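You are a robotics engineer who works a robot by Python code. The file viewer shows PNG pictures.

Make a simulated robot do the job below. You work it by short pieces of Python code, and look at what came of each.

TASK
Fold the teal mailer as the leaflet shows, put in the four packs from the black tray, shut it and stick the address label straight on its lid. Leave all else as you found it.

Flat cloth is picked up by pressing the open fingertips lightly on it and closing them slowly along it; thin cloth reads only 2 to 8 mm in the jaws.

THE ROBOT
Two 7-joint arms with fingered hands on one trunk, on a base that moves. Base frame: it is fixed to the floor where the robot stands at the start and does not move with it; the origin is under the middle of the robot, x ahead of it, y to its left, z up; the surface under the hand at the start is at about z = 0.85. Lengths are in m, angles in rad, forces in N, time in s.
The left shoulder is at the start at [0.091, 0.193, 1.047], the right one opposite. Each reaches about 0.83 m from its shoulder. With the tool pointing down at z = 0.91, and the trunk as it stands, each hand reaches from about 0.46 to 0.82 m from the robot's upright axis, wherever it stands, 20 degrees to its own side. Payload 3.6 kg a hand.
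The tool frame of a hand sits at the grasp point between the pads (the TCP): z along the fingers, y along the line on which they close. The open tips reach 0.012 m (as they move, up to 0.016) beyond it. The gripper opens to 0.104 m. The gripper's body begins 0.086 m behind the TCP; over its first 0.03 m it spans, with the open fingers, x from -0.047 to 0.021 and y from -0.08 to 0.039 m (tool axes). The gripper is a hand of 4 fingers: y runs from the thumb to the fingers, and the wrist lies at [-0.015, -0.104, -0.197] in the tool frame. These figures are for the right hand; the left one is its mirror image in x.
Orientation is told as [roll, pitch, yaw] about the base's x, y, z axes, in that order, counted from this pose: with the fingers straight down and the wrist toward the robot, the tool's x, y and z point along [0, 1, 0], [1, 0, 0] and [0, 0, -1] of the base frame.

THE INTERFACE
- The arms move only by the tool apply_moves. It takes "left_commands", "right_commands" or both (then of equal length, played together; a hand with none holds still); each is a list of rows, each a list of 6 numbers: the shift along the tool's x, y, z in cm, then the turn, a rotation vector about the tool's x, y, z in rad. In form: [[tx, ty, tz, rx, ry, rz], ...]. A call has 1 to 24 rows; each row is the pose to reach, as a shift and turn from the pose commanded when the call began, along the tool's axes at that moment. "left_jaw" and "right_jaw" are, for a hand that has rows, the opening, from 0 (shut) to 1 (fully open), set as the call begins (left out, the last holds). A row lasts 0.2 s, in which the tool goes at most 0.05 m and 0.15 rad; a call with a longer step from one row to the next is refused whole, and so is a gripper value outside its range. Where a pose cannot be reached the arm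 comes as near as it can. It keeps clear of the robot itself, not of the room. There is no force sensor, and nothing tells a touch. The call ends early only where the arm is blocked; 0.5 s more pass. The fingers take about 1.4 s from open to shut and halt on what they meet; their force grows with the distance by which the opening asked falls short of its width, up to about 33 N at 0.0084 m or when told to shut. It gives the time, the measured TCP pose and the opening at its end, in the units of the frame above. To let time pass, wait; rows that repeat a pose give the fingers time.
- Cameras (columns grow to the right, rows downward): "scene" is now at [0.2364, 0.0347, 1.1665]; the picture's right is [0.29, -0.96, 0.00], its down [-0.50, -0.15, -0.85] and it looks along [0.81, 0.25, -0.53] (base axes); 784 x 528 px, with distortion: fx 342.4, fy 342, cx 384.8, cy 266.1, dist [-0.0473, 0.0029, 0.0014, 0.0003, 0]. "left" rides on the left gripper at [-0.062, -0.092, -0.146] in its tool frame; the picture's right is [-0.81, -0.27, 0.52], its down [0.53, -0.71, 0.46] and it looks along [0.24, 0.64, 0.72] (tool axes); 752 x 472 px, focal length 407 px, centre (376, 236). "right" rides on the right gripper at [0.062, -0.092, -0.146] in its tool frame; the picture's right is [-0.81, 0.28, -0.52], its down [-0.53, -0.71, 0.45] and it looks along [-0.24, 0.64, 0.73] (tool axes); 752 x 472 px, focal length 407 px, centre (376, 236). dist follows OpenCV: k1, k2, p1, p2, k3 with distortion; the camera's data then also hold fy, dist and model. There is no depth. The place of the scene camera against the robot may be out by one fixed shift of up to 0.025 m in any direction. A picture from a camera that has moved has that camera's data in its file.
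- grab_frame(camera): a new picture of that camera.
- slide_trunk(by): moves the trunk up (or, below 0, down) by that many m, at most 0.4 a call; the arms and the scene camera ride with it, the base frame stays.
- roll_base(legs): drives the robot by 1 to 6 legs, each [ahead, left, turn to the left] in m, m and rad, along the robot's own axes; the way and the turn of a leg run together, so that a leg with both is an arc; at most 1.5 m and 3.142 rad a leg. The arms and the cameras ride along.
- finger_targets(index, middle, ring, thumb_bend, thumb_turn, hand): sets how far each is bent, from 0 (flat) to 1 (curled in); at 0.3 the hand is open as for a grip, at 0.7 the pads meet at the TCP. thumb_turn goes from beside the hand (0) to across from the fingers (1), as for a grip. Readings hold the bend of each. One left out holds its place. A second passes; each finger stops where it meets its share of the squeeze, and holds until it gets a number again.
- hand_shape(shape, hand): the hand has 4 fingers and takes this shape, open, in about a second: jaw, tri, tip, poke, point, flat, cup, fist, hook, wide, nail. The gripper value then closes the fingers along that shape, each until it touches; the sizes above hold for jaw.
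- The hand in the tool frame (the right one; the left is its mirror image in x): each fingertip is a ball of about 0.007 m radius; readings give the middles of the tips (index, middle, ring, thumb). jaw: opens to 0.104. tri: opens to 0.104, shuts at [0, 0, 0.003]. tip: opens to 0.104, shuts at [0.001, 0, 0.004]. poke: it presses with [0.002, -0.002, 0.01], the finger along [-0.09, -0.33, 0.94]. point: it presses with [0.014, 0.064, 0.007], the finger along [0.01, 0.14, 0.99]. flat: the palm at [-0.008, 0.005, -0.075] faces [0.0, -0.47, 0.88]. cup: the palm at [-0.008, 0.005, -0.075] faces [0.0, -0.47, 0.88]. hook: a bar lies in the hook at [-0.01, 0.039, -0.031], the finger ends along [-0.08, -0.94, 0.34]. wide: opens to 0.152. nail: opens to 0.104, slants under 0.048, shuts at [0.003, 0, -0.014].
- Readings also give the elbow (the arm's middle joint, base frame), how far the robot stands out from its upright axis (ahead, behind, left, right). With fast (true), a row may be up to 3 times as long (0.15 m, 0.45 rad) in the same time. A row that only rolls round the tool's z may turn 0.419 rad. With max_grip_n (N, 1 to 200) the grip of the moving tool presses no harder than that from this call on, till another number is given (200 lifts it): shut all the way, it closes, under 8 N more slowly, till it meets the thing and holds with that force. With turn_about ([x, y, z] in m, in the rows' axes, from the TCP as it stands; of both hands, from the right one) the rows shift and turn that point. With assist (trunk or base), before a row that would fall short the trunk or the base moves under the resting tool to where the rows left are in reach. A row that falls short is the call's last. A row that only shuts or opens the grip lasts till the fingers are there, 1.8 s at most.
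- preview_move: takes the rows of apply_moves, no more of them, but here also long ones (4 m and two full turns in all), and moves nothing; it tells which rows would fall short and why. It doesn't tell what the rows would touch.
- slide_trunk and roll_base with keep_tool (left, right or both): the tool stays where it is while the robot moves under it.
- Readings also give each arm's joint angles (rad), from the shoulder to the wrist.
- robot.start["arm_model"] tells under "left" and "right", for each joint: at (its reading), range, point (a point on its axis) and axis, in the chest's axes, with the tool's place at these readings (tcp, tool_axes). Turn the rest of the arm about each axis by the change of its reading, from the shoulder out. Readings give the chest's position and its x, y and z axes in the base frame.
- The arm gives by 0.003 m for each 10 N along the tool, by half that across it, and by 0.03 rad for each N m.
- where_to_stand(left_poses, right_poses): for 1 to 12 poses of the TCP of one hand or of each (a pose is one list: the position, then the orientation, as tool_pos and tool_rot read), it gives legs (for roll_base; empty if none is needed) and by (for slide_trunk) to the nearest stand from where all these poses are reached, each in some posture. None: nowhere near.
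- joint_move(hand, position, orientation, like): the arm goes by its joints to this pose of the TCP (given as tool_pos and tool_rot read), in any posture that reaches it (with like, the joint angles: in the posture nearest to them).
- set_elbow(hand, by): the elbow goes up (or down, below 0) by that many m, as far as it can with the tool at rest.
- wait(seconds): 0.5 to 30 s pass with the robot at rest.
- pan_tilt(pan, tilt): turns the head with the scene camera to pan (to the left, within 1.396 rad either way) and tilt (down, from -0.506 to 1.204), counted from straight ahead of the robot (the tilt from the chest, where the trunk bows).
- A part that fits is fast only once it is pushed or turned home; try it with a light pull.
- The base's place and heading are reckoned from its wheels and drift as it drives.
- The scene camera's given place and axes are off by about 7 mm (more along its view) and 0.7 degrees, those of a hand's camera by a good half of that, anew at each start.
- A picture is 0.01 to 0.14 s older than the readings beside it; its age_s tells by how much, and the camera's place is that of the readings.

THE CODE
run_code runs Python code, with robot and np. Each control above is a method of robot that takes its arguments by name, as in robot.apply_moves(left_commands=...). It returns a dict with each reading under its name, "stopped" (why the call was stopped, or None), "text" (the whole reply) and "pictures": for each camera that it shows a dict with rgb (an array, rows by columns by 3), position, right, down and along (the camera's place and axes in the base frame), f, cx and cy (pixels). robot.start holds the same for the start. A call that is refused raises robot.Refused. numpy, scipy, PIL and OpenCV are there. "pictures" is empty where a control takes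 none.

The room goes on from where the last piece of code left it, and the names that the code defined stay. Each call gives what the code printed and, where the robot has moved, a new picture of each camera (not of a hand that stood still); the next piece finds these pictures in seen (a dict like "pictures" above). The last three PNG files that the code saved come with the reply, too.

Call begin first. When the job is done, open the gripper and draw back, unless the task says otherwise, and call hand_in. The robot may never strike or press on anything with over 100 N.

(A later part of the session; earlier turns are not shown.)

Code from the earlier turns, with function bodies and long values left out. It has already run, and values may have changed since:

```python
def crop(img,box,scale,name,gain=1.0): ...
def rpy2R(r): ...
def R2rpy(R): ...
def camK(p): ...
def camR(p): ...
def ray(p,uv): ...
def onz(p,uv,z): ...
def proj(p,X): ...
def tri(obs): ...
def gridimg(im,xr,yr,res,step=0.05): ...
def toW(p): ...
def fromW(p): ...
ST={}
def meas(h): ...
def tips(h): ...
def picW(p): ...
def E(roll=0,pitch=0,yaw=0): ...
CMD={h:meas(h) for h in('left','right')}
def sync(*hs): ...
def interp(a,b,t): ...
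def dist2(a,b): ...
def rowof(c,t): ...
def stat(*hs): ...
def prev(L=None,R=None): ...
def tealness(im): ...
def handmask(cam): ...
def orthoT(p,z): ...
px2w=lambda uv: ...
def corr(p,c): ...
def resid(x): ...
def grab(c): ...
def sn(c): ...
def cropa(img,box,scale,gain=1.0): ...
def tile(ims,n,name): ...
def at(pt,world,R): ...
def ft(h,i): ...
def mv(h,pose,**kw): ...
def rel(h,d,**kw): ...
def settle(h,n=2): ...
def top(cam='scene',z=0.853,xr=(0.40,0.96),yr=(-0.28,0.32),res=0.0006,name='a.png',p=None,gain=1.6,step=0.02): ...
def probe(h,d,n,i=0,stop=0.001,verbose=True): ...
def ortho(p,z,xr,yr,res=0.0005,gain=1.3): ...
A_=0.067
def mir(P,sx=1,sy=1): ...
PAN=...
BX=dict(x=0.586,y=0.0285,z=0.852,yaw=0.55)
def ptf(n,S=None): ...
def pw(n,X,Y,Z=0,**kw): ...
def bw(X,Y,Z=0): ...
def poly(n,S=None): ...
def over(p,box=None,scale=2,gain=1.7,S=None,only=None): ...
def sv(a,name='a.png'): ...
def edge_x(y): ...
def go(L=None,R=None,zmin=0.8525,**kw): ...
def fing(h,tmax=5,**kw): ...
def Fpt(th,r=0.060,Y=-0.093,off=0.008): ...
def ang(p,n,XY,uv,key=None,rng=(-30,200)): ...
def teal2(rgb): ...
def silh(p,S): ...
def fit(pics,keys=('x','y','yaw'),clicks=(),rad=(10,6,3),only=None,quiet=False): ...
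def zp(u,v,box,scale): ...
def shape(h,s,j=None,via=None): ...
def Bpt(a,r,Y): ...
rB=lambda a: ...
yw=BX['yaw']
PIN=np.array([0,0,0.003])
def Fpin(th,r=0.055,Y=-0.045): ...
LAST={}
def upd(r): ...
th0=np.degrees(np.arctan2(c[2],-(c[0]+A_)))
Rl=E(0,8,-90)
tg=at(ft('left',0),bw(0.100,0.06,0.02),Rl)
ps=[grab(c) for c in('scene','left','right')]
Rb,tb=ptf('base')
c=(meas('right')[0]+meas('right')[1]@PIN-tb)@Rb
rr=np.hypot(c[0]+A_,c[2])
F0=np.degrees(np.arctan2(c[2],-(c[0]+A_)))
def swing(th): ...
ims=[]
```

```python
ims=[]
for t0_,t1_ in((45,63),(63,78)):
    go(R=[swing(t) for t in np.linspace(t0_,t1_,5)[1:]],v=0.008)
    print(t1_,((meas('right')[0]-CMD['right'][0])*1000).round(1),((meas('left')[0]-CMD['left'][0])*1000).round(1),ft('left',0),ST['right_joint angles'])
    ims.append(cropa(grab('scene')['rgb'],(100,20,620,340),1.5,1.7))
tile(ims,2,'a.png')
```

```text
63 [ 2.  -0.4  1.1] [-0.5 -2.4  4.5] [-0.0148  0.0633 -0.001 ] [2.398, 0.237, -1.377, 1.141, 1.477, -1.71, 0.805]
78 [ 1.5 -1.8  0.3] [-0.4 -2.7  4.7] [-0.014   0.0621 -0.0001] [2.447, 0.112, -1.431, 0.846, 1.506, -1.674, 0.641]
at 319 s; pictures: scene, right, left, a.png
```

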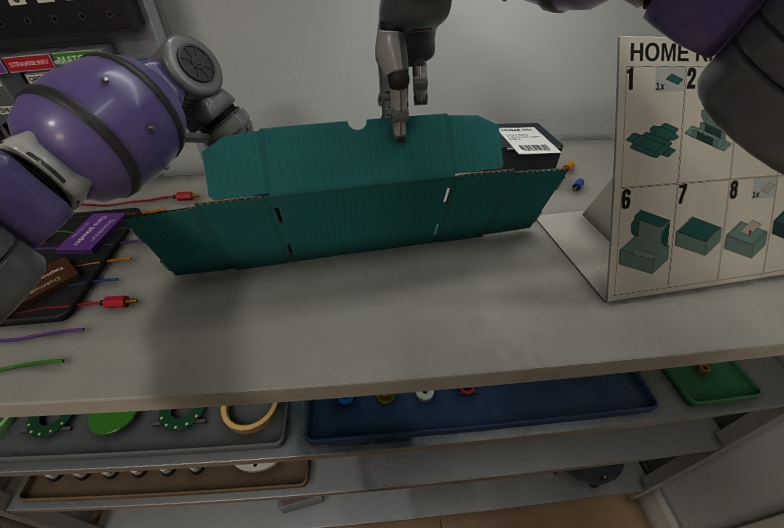

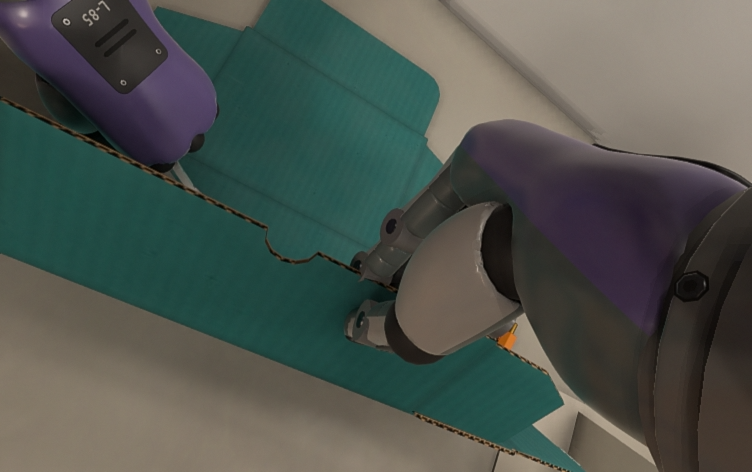

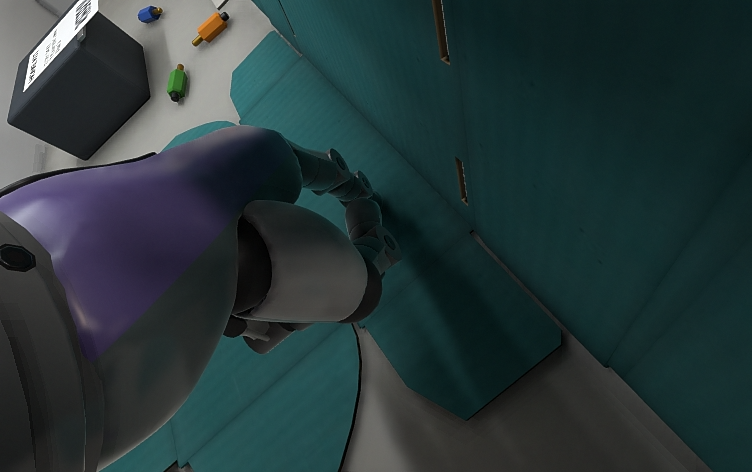

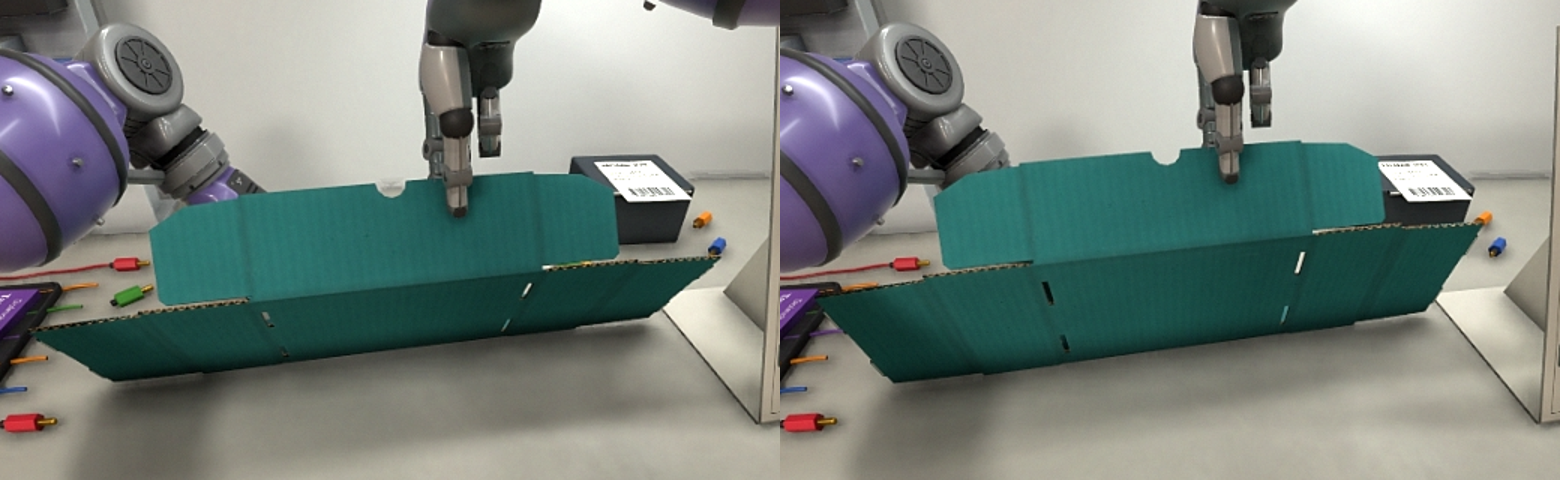

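```python
go(R=[swing(t) for t in (81,84)],v=0.005); print(((meas('right')[0]-CMD['right'][0])*1000).round(1),((meas('left')[0]-CMD['left'][0])*1000).round(1))
go(R=[swing(t) for t in np.linspace(84,40,10)[1:]],v=0.01)
rel('left',[0,0,0.015],v=0.005); rel('left',[-0.005,0.16,0.08],v=0.02); print(tips('left')[0])
go(R=[swing(t) for t in np.linspace(40,0,10)[1:]],v=0.008)
stat('right')
ps=[grab(c) for c in('scene','left','right')]
BX.update(B=30,lid=-5,T=0); 
sv(over(ps[0],(120,30,620,400),scale=2.4))
```

```text
[-0.2 -0.8  0.1] [-0.6 -2.4  4.7]
[0.6651 0.2341 0.9379]
right pos [ 0.5147 -0.0297  0.9066] rpy [ 0.  -2.2  5.1] err mm [ 2.4 -1.   0.3] deg 0.2 gap 0.0001 bend [0.71, 0.71, 1.0, 0.69, 1.0] q [2.22, 0.602, -1.497, 2.244, 0.983, -1.602, 1.525]
at 331 s; pictures: scene, right, left, a.png
```

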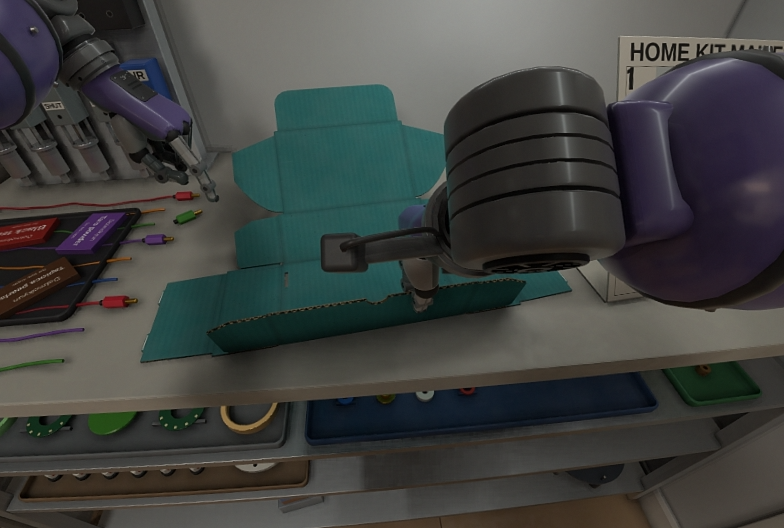

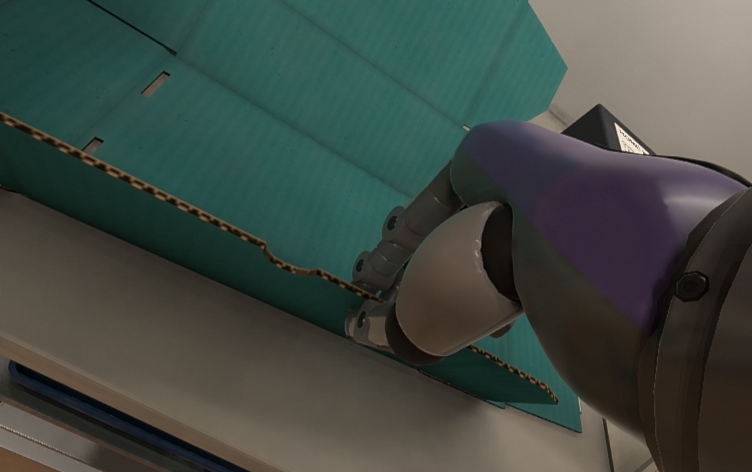

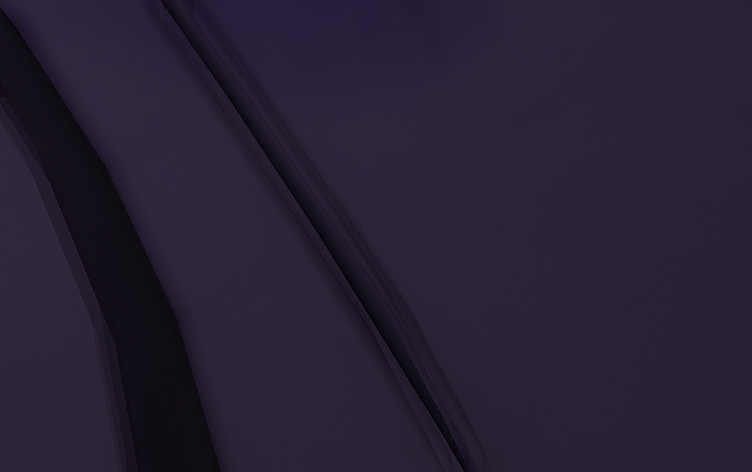

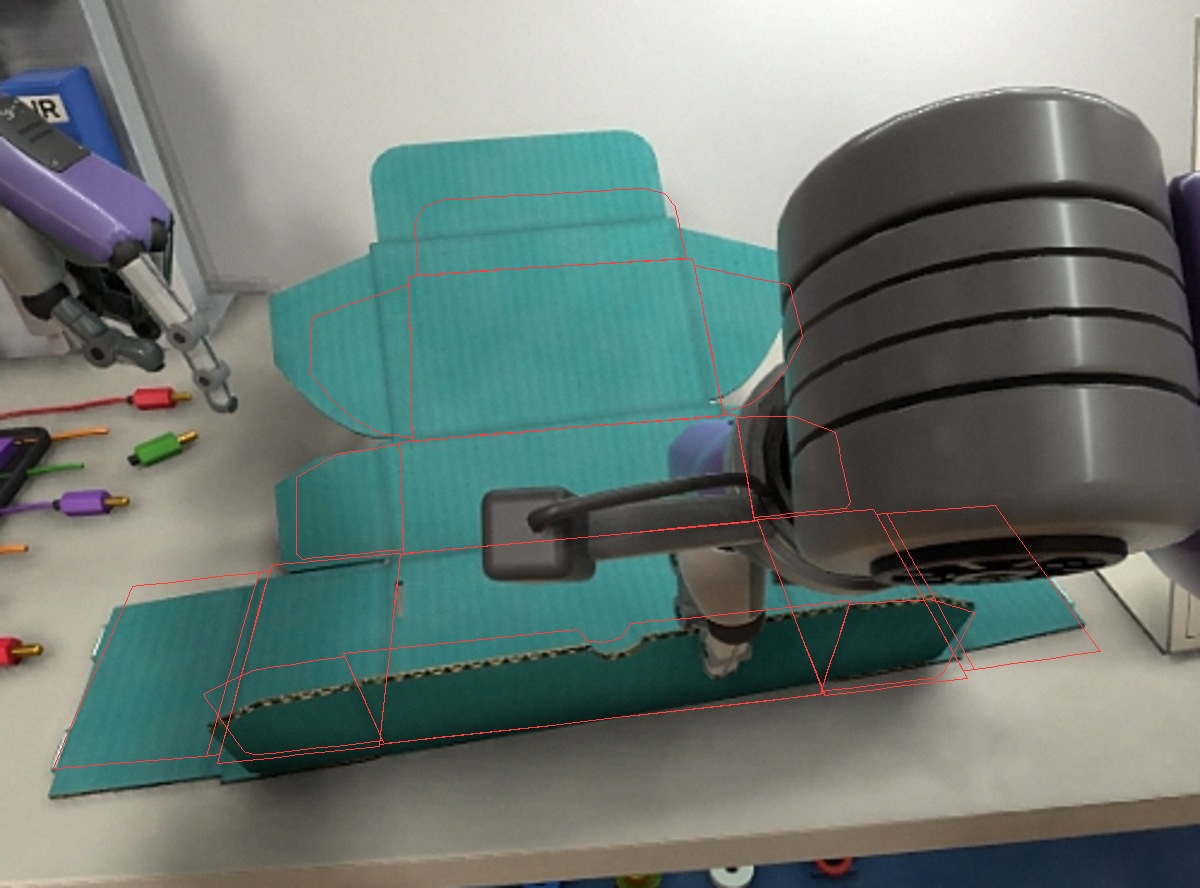

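```python
sync('left'); go(L=([0.62,0.27,1.03],E(0,0,-35)))
p0=CMD['right'][0]
go(R=(p0+[0.003,0.012,0.001],E(0,-2,yw-13)),v=0.003,w=0.03)
go(R=(None,None),rj=0.4,hold=4); rel('right',[0,0,0.07]); sync()
go(R=([0.50,-0.15,1.02],E(0,0,15)))
ps=[grab(c) for c in('scene','left','right')]
BX.update(B=35,lid=-3,T=0,F=84,yaw=2,x=0.587,y=0.033)
fit(ps,('x','y','yaw','B','lid'),rad=(20,12,6,3))
sv(over(ps[0],(120,30,620,400),scale=2.4))
```

```text
fit {'x': 0.5858, 'y': 0.0363, 'yaw': 7.1, 'B': 40.1, 'lid': -1.7} n 602 med px 0.38
at 341 s; pictures: scene, right, left, a.png
```

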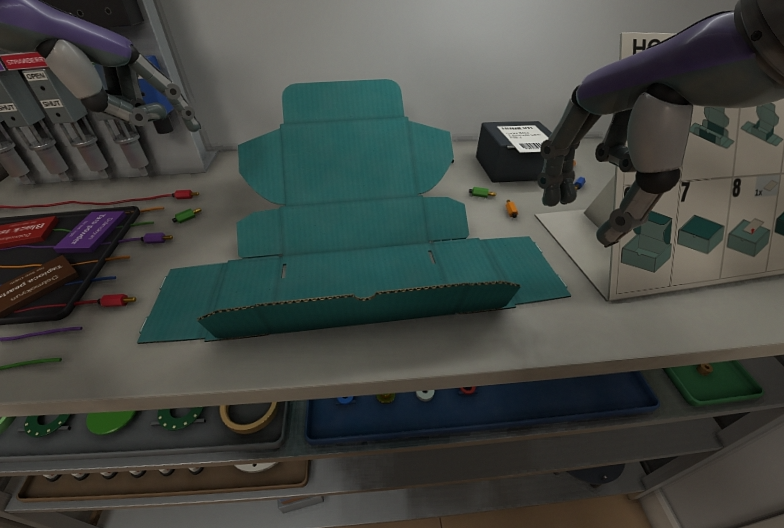

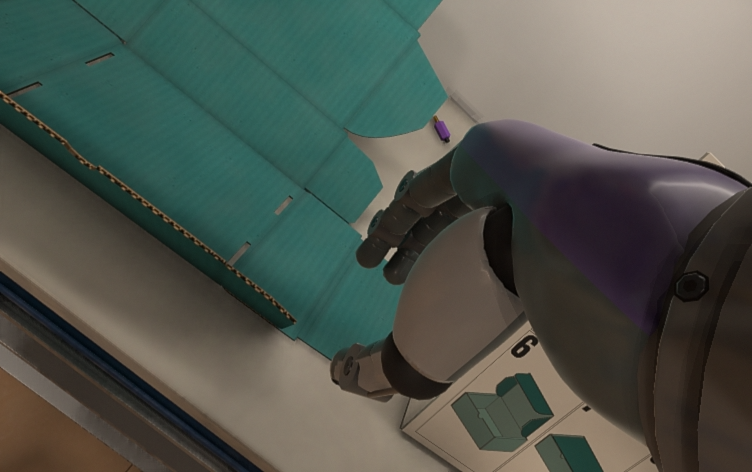

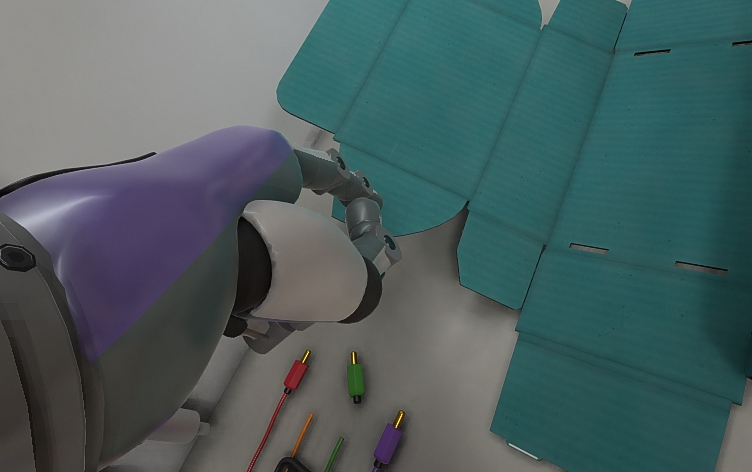

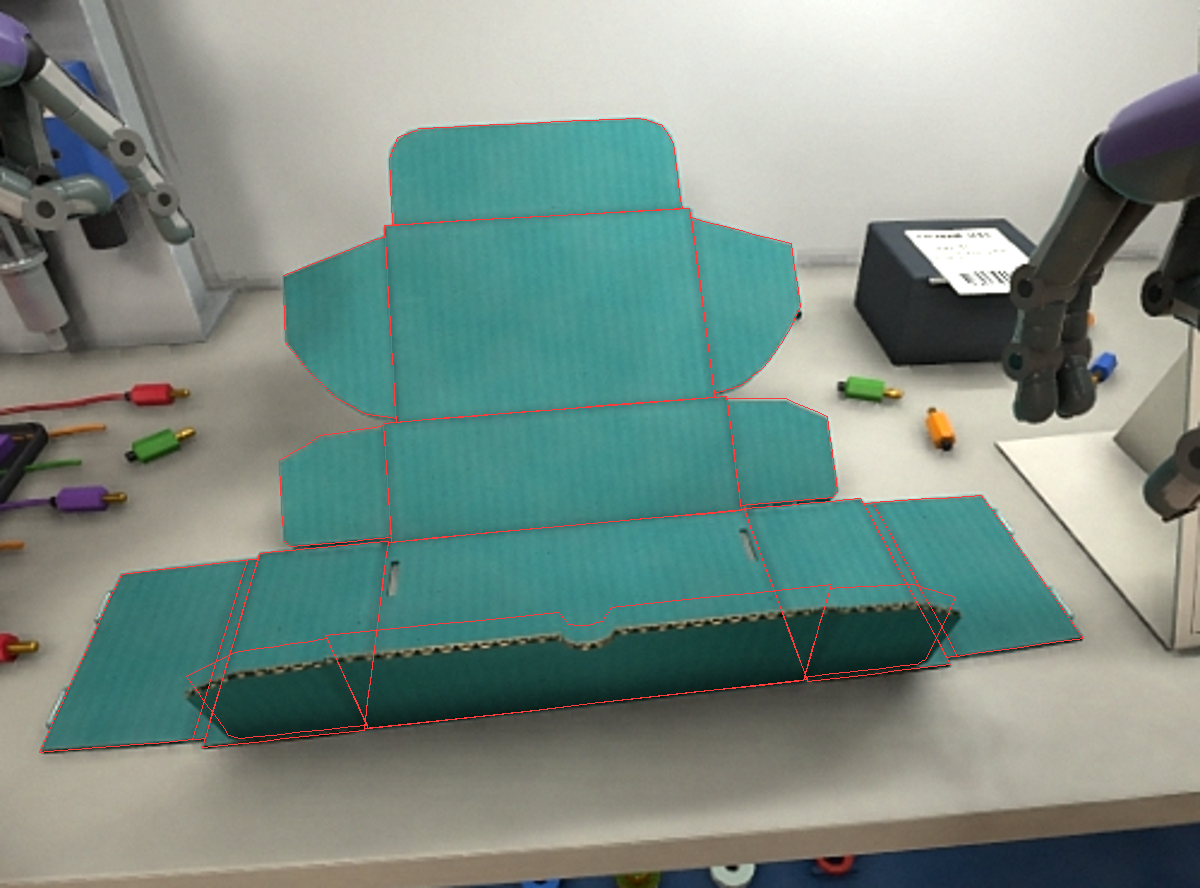

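```python
BX['F']=ang(ps[0],'F',(-.14,.011),zp(560,637,(120,30),2.4))[0]; print(BX['F'])
shape('left','poke'); shape('right','nail',0.45,via='jaw'); sync()
Rh=E(0,0,-40)
go(L=[at(ft('left',0),bw(0.0,0.215,0.10),Rh),at(ft('left',0),bw(0.0,0.215,0.02),Rh)]); settle('left')
go(L=at(ft('left',0),bw(0.0,0.215,0.0007),Rh),v=0.005); stat('left')
def Lpt(B,beta,X=0.243,Y=-0.119,off=0.0085): return pw('dR',X,Y,-off,B=B,lid=beta,dR=max(0,beta/3))
tpR=ft('right',0).copy(); Rr=E(0,-5,3)
w1=at(tpR,Lpt(40,-2,X=0.285,off=-0.03),Rr); w2=at(tpR,Lpt(40,-2,X=0.28,off=0.013),Rr); w3=at(tpR,Lpt(40,-2,off=0.012),Rr)
prev(R=[w1,w2,w3]+[at(tpR,Lpt(B,21),Rr) for B in(75,100,127)])
```

```text
74.5
left poke [0.71, 0.93, 0.95, 1.0, 1.0] [[-0.0023, -0.0004, 0.0028], [0.0094, -0.004, -0.0471], [0.0252, -0.0073, -0.0543], [-0.0067, -0.0027, -0.0406]]
right jaw [0.32, 0.3, 0.3, 0.34, 0.97] [[0.0065, 0.0545, 0.0039], [-0.0109, 0.0595, 0.0041], [-0.027, 0.0605, -0.0007], [0.0004, -0.0592, 0.0019]]
right nail [0.6, 0.93, 0.95, 0.39, 1.0] [[0.0012, 0.0303, -0.0149], [-0.0091, -0.0041, -0.0473], [-0.0247, -0.0066, -0.0562], [0.0003, -0.032, -0.0143]]
left pos [0.561  0.2508 0.8634] rpy [ -0.1  -0.2 -40.4] err mm [-0.1 -0.4  7.9] deg 0.4 gap 0.0 bend [0.71, 0.93, 0.95, 1.0, 1.0] q [1.902, 1.258, -1.23, 1.934, 1.552, -1.021, -0.051]
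every row is in reach
right fingertips at the last pose, as now bent (base frame): [[0.558, 0.124, 0.969], [0.519, 0.122, 0.999], [0.512, 0.107, 1.007], [0.497, 0.137, 0.963]]
at 353 s; pictures: scene, right, left
```

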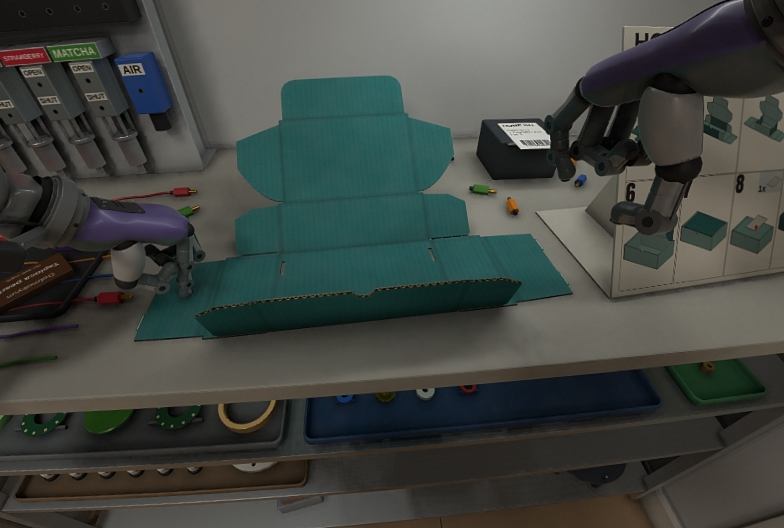

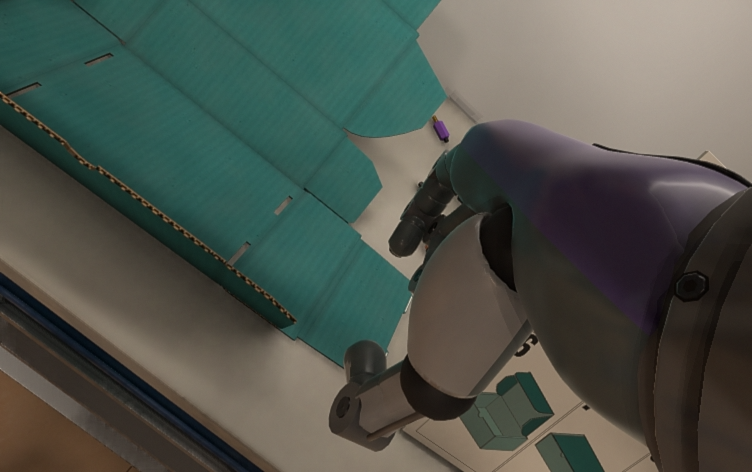

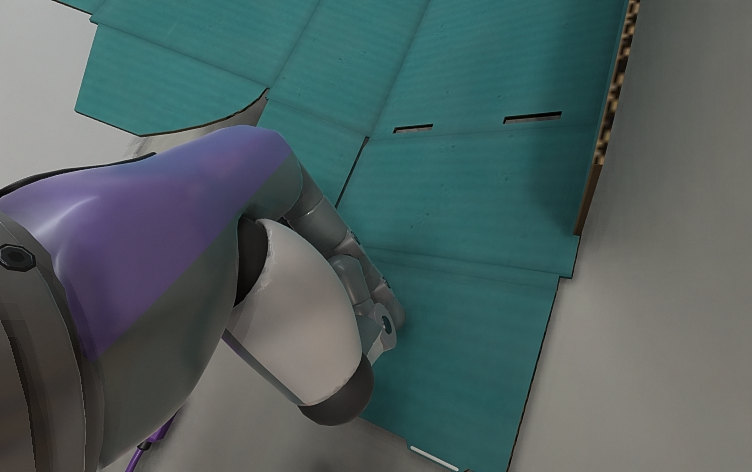

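```python
Rr=E(0,-5,11)
go(R=[at(tpR,[0.62,-0.08,1.04],Rr),at(tpR,Lpt(40,-2,X=0.285,off=-0.035),Rr),at(tpR,Lpt(40,-2,X=0.28,off=0.013),Rr)])
settle('right'); print(toW(ST['right_elbow']))
go(R=at(tpR,Lpt(40,-2,off=0.012),Rr),v=0.008)
ims=[cropa(grab('scene')['rgb'],(100,0,680,380),1.3,1.7)]
bet=lambda B: float(np.clip(-2+(B-40)*23/35,-2,21))
go(R=[at(tpR,Lpt(B,bet(B)),Rr) for B in np.linspace(40,80,9)[1:]],v=0.012)
print(((meas('right')[0]-CMD['right'][0])*1000).round(1),ft('right',0)-tpR)
BX.update(B=80,lid=21,dR=7); ims.append(over(grab('scene'),(100,0,680,380),1.3))
tile(ims,2,'a.png')
```

```text
[ 0.4334 -0.2136  1.0926]
[-1.1 -0.3  1.7] [-0.0005 -0.0019  0.0007]
at 364 s; pictures: scene, right, a.png
```

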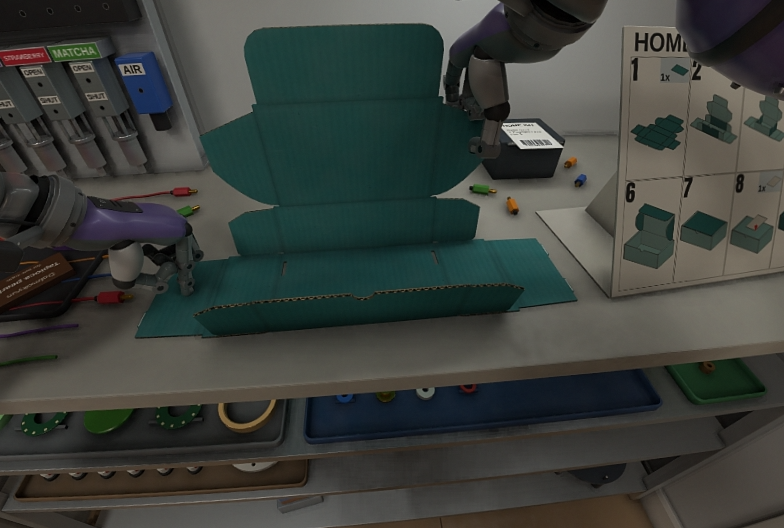

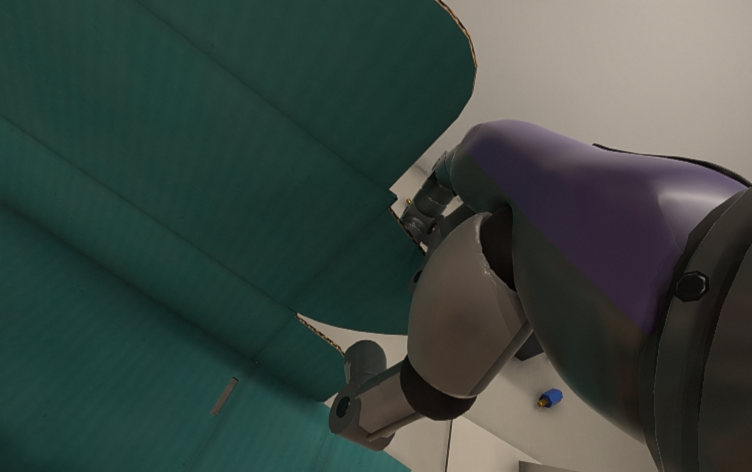

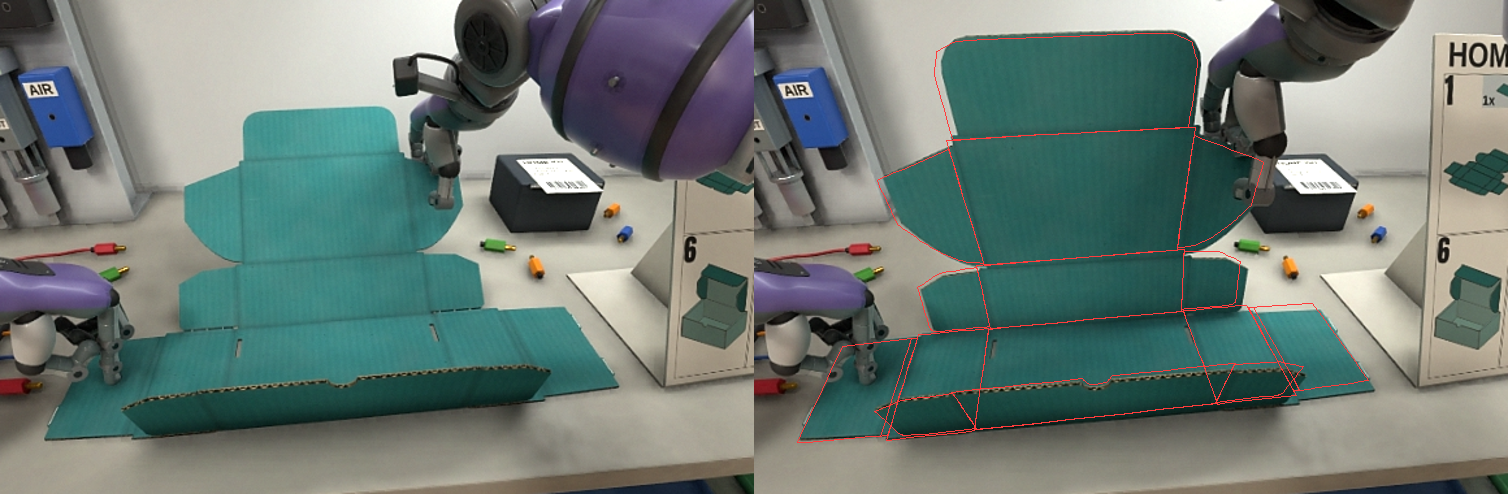

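```python
FLAT=['SL','IL','IR','SR']
def refit(keys=('x','y','yaw','B','lid'),cams=('scene',),**kw):
    ps=[grab(c) for c in cams]; fit(ps,keys,**kw); return ps
ps=refit(cams=('scene','right'))
ims=[]
for B1 in (95,110):
    B0=BX['B']; b=BX['lid']
    go(R=[at(tpR,Lpt(B,b),Rr) for B in np.linspace(B0,B1,5)[1:]],v=0.012)
    BX['B']=B1; ps=refit(cams=('scene',)); ims.append(over(ps[0],(100,0,680,380),1.3))
    print(((meas('right')[0]-CMD['right'][0])*1000).round(1),ft('right',0)-tpR)
tile(ims,2,'a.png')
```

```text
fit {'x': 0.5812, 'y': 0.0344, 'yaw': 5.3, 'B': 77.7, 'lid': 20.7} n 344 med px 0.35
fit {'x': 0.5813, 'y': 0.0333, 'yaw': 5.0, 'B': 99.6, 'lid': 14.5} n 317 med px 0.39
[-1.2 -0.5 -0.6] [-0.0001 -0.0007  0.001 ]
fit {'x': 0.5787, 'y': 0.0327, 'yaw': 4.4, 'B': 110.5, 'lid': 13.6} n 306 med px 0.33
[-0.8 -0.8 -0.1] [-0.0001  0.0011  0.0002]
at 367 s; pictures: scene, right, a.png
```

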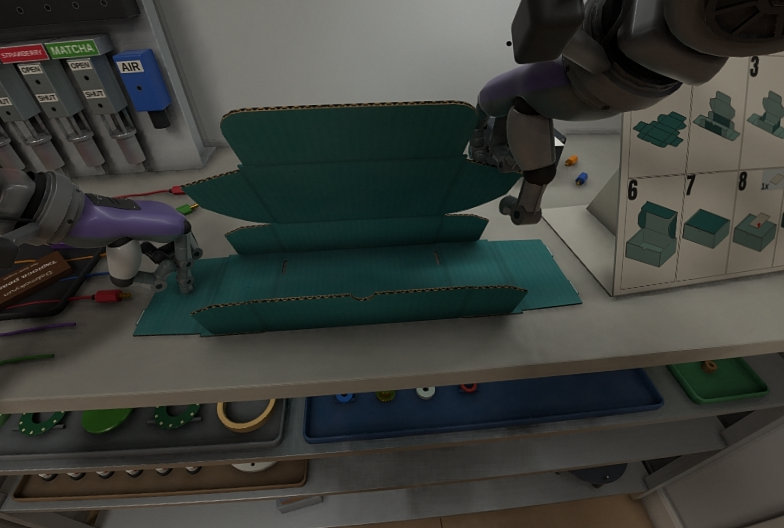

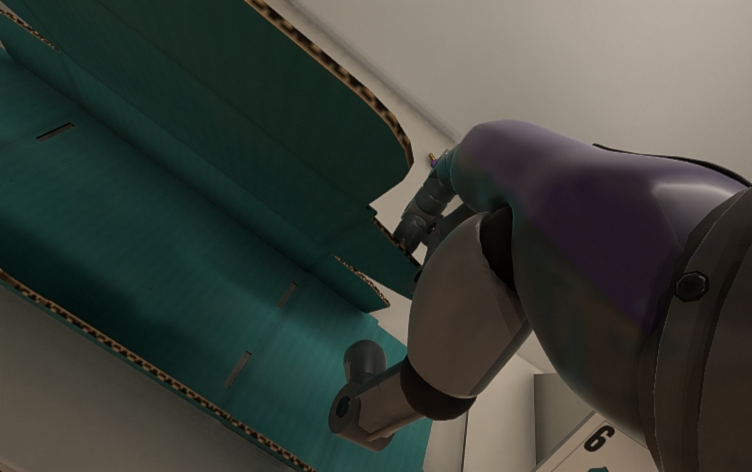

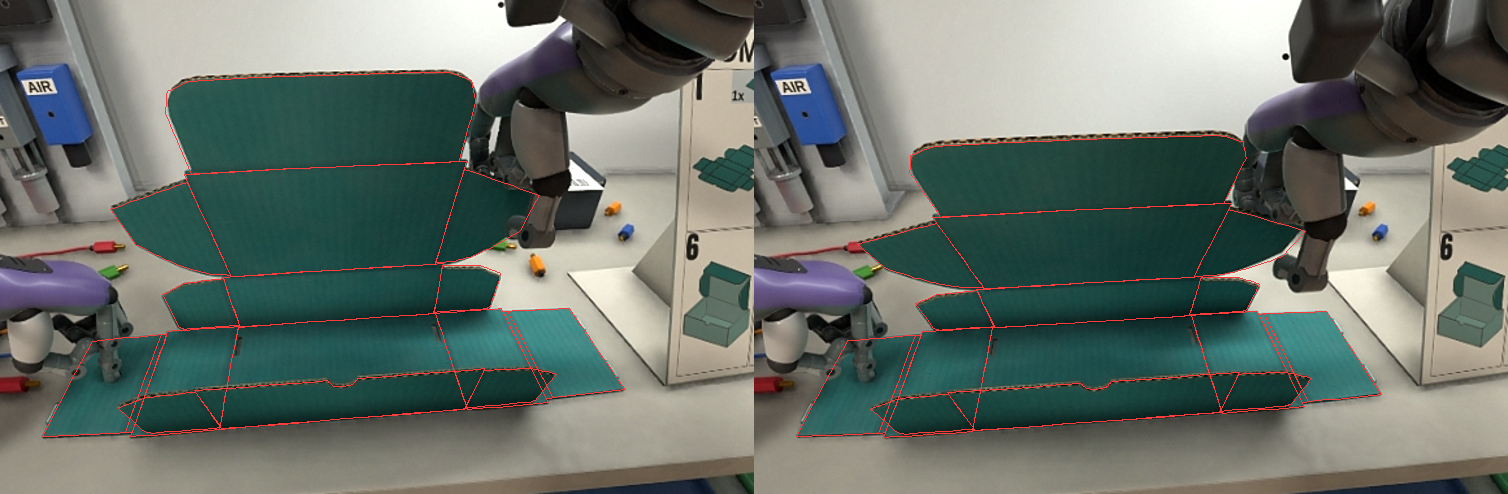

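```python
go(R=[at(tpR,Lpt(B,13.5,X=0.241),Rr) for B in np.linspace(110.5,129,6)[1:]],v=0.012)
BX['B']=128; ps=refit(cams=('scene','right'),keys=('x','y','yaw','B','lid')); ims=[over(ps[0],(100,0,680,380),1.3)]
upd(robot.wait(seconds=1.0))
go(R=[at(tpR,Lpt(B,max(0,13.5-(129-B)*0.37),X=0.243),Rr) for B in np.linspace(129,80,12)[1:]],v=0.012)
BX.update(B=90,lid=0,dR=0); ps=refit(cams=('scene','right'),rad=(16,8,3)); ims.append(over(ps[0],(100,0,680,380),1.3))
tile(ims,2,'a.png')
```

```text
fit {'x': 0.5759, 'y': 0.0317, 'yaw': 3.8, 'B': 130.3, 'lid': 8.7} n 467 med px 0.48
fit {'x': 0.5768, 'y': 0.0333, 'yaw': 3.8, 'B': 82.1, 'lid': -1.5} n 363 med px 0.44
at 374 s; pictures: scene, right, a.png
```

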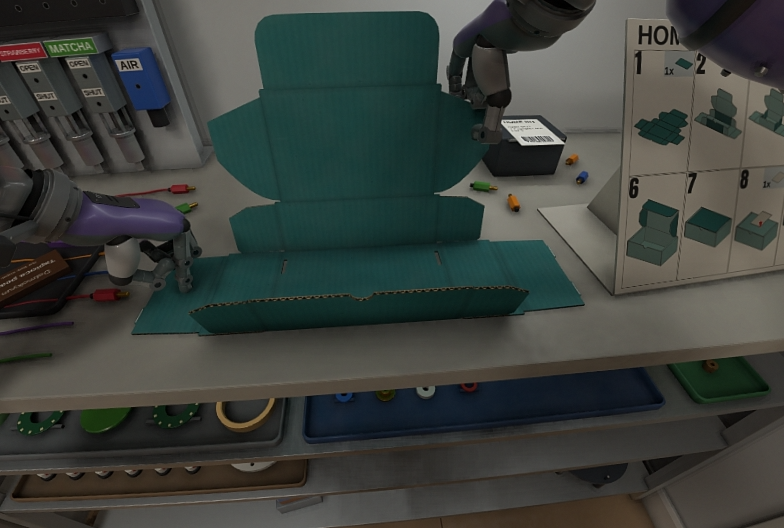

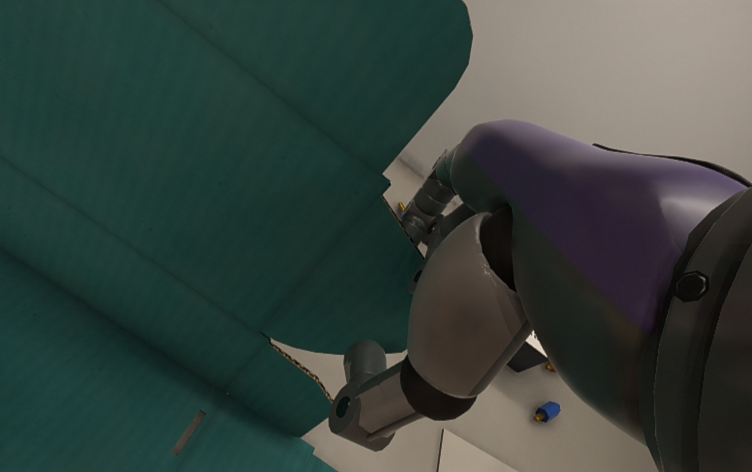

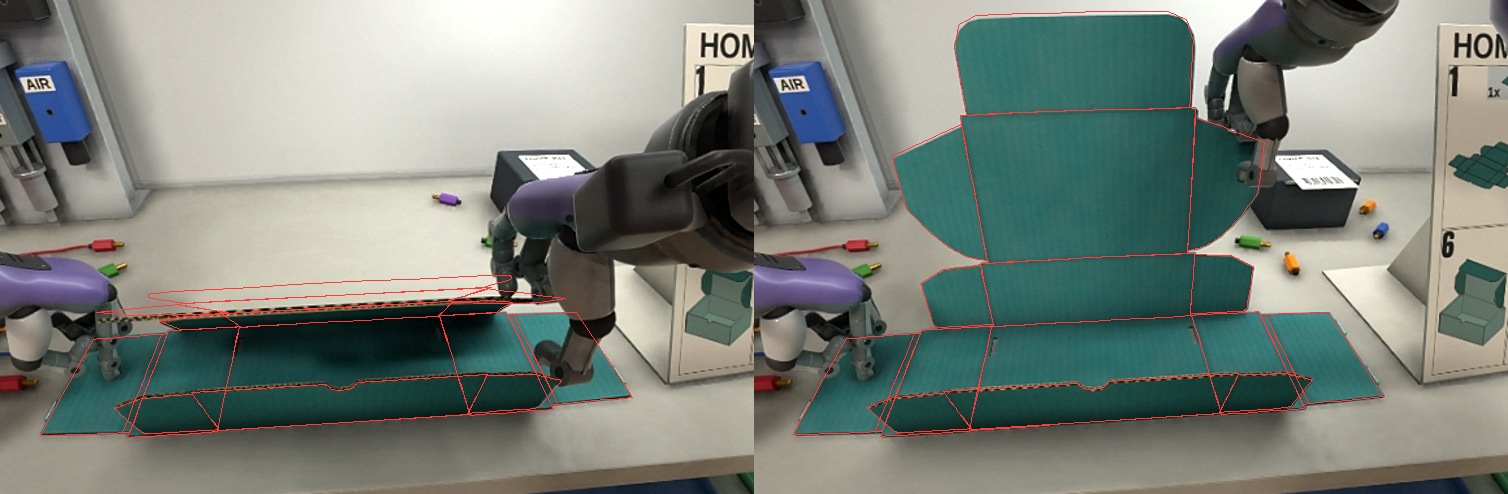

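```python
go(R=[at(tpR,Lpt(B,0),Rr) for B in (76,72,68)],v=0.012)
ps=refit(cams=('scene','right'),keys=('B','lid'))
upd(robot.wait(seconds=20))
ps=refit(cams=('scene','right'),keys=('B','lid'))
sv(over(ps[0],(100,0,680,380),1.6))
```

```text
fit {'B': 70.2, 'lid': -3.1} n 364 med px 0.36
fit {'B': 71.0, 'lid': -4.2} n 364 med px 0.41
at 396 s; pictures: scene, right, a.png
```

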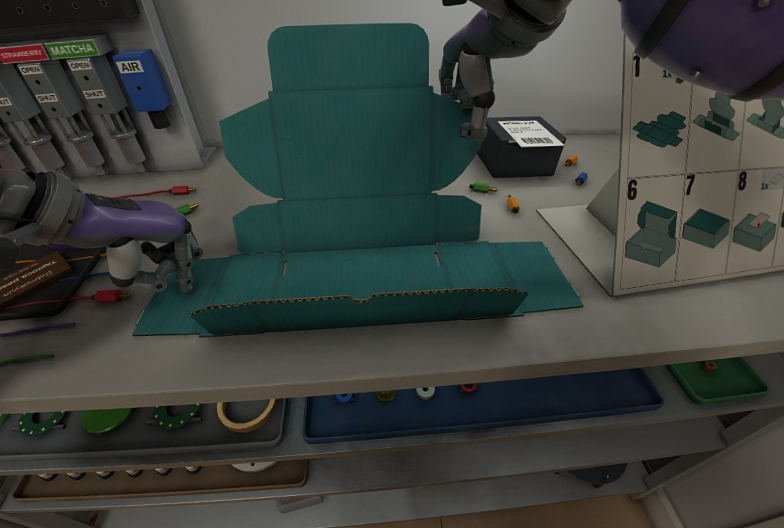

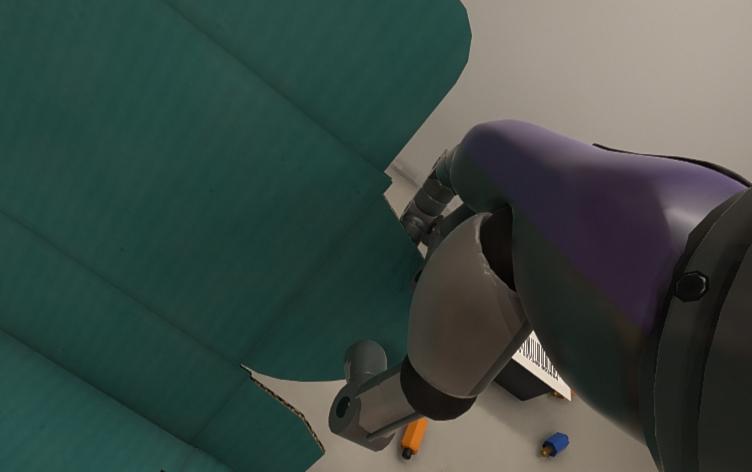

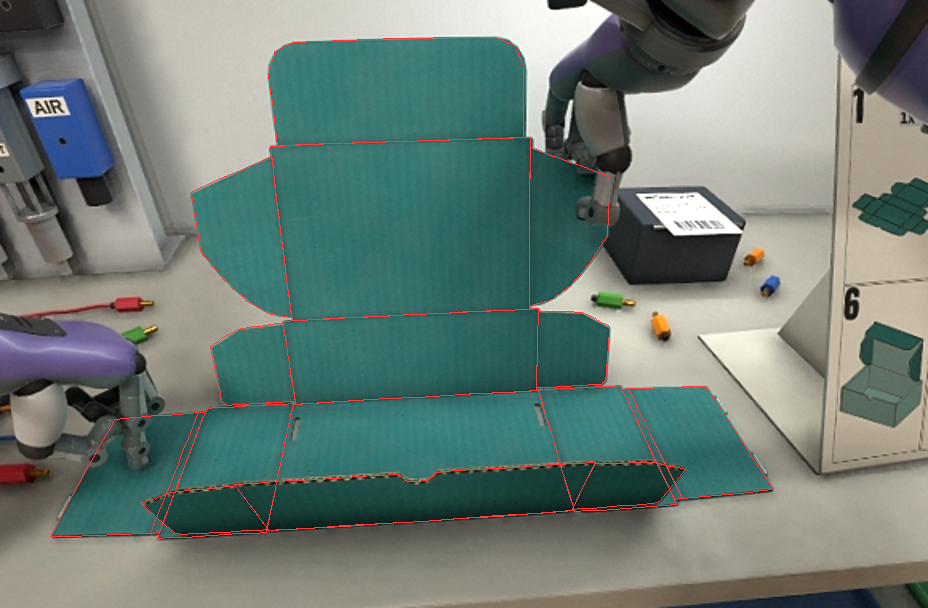

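```python
go(R=at(tpR,Lpt(68,0,X=0.285),Rr),v=0.008)
BX['B']=78
ps=refit(cams=('scene','right'),keys=('B','lid'),rad=(20,12,6,3))
upd(robot.wait(seconds=10))
ps=refit(cams=('scene','right'),keys=('B','lid'))
sv(over(ps[0],(100,0,680,380),1.6))
```

```text
fit {'B': 78.3, 'lid': -4.2} n 369 med px 0.61
fit {'B': 78.3, 'lid': -4.1} n 371 med px 0.59
at 408 s; pictures: scene, right, a.png
```

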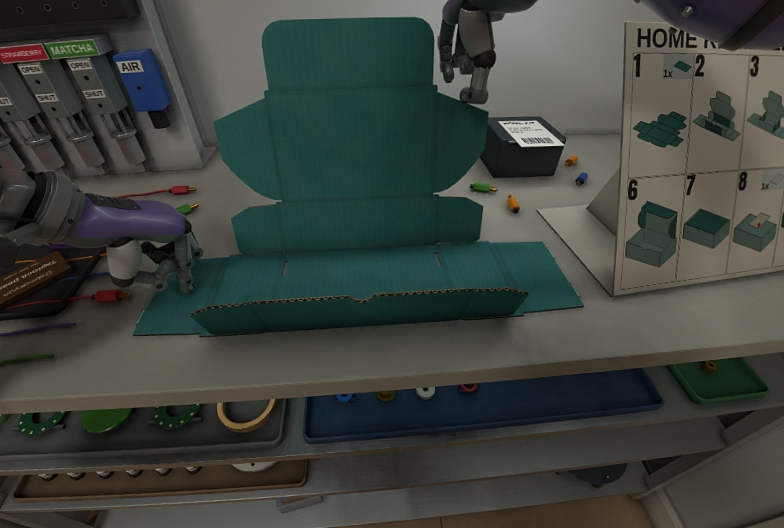

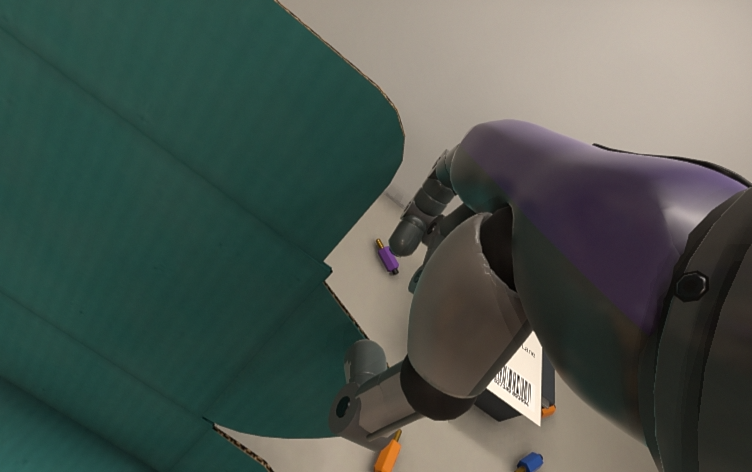

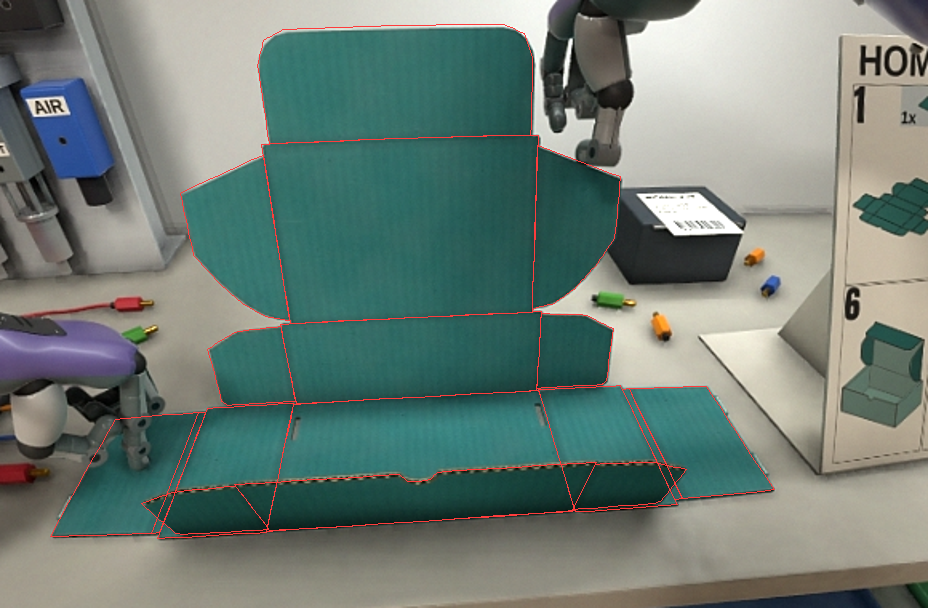

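```python
go(R=[at(tpR,Lpt(70,-4,X=0.285),Rr),at(tpR,Lpt(70,-4,X=0.248),Rr)],v=0.012)
bet=lambda B: float(np.clip(-4+(B-78)*0.45,-4,13))
go(R=[at(tpR,Lpt(B,bet(B),X=0.248),Rr) for B in np.linspace(70,112,9)[1:]],v=0.012)
BX.update(B=112,lid=11); ps=refit(cams=('scene','right'),keys=('x','y','yaw','B','lid'))
go(R=[at(tpR,Lpt(B,bet(B),X=0.249),Rr) for B in np.linspace(112,84,8)[1:]],v=0.008)
go(R=at(tpR,Lpt(80,-3,X=0.285),Rr),v=0.008)
BX.update(B=87,lid=0); ps=refit(cams=('scene','right'),keys=('x','y','yaw','B','lid'),rad=(20,12,6,3))
sv(over(ps[0],(100,0,680,380),1.6))
```

```text
fit {'x': 0.5772, 'y': 0.0323, 'yaw': 3.8, 'B': 117.2, 'lid': 5.7} n 420 med px 0.48
fit {'x': 0.5764, 'y': 0.0326, 'yaw': 3.7, 'B': 91.6, 'lid': 0.9} n 332 med px 0.38
at 419 s; pictures: scene, right, a.png
```

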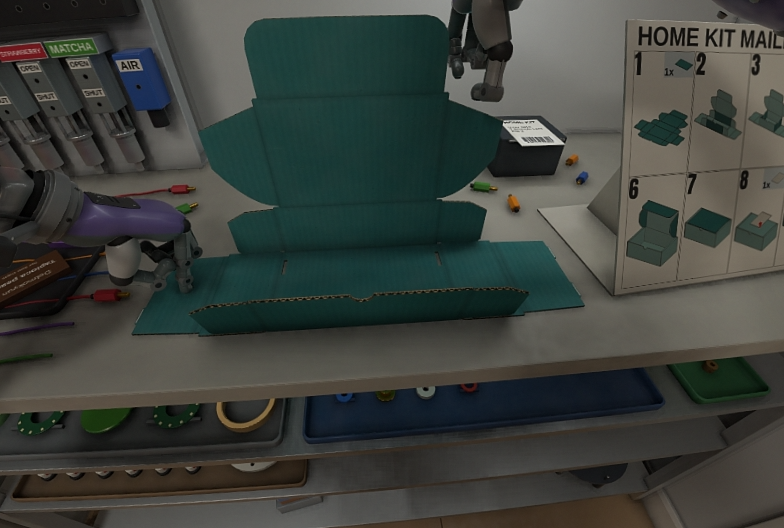

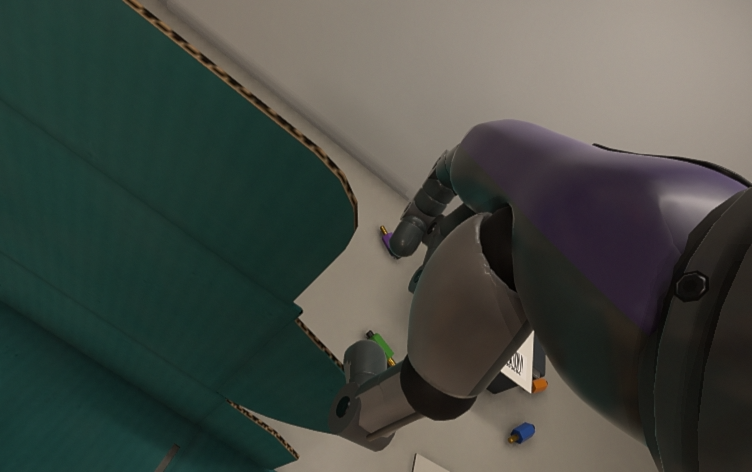

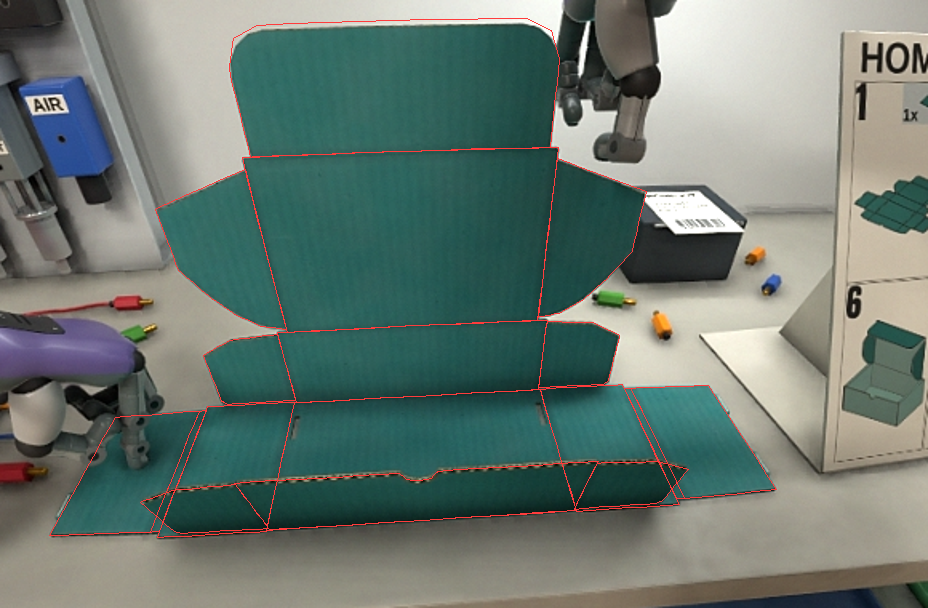

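```python
PAN['T']=('lid',(.269,0),(0,-1),[(.269,-.092),(.269,.092),(.315,.092),(.329,.086),(.3345,.072),(.3345,-.072),(.329,-.086),(.315,-.092)])
rel('right',[0,-0.01,0.015]); sync('right')
Rr=E(0,0,BX['yaw']); tT=ft('right',3).copy()
go(R=[at(tT,[0.50,-0.10,1.05],E(0,0,10)),at(tT,Fpt(60,Y=-0.04)+[0,0,0.07],Rr),at(tT,Fpt(60,Y=-0.04),Rr)]); settle('right')
go(R=[at(tT,Fpt(t,Y=-0.04),Rr) for t in (70,80,90,100,110,120,126)],v=0.008); upd(robot.wait(seconds=0.5))
go(R=[at(tT,Fpt(t,Y=-0.04),Rr) for t in (115,105,95,85,75)],v=0.008)
go(R=[at(tT,Fpt(75,Y=-0.04)+[0,0,0.06],Rr),([0.50,-0.16,1.02],E(0,0,20))])
BX['F']=90; ps=refit(cams=('scene','right'))
sv(over(ps[0],(100,120,620,380),2.6))
```

```text
fit {'x': 0.5966, 'y': 0.0346, 'yaw': 9.0, 'B': 90.0, 'lid': 2.1} n 496 med px 0.47
at 431 s; pictures: scene, right, a.png
```

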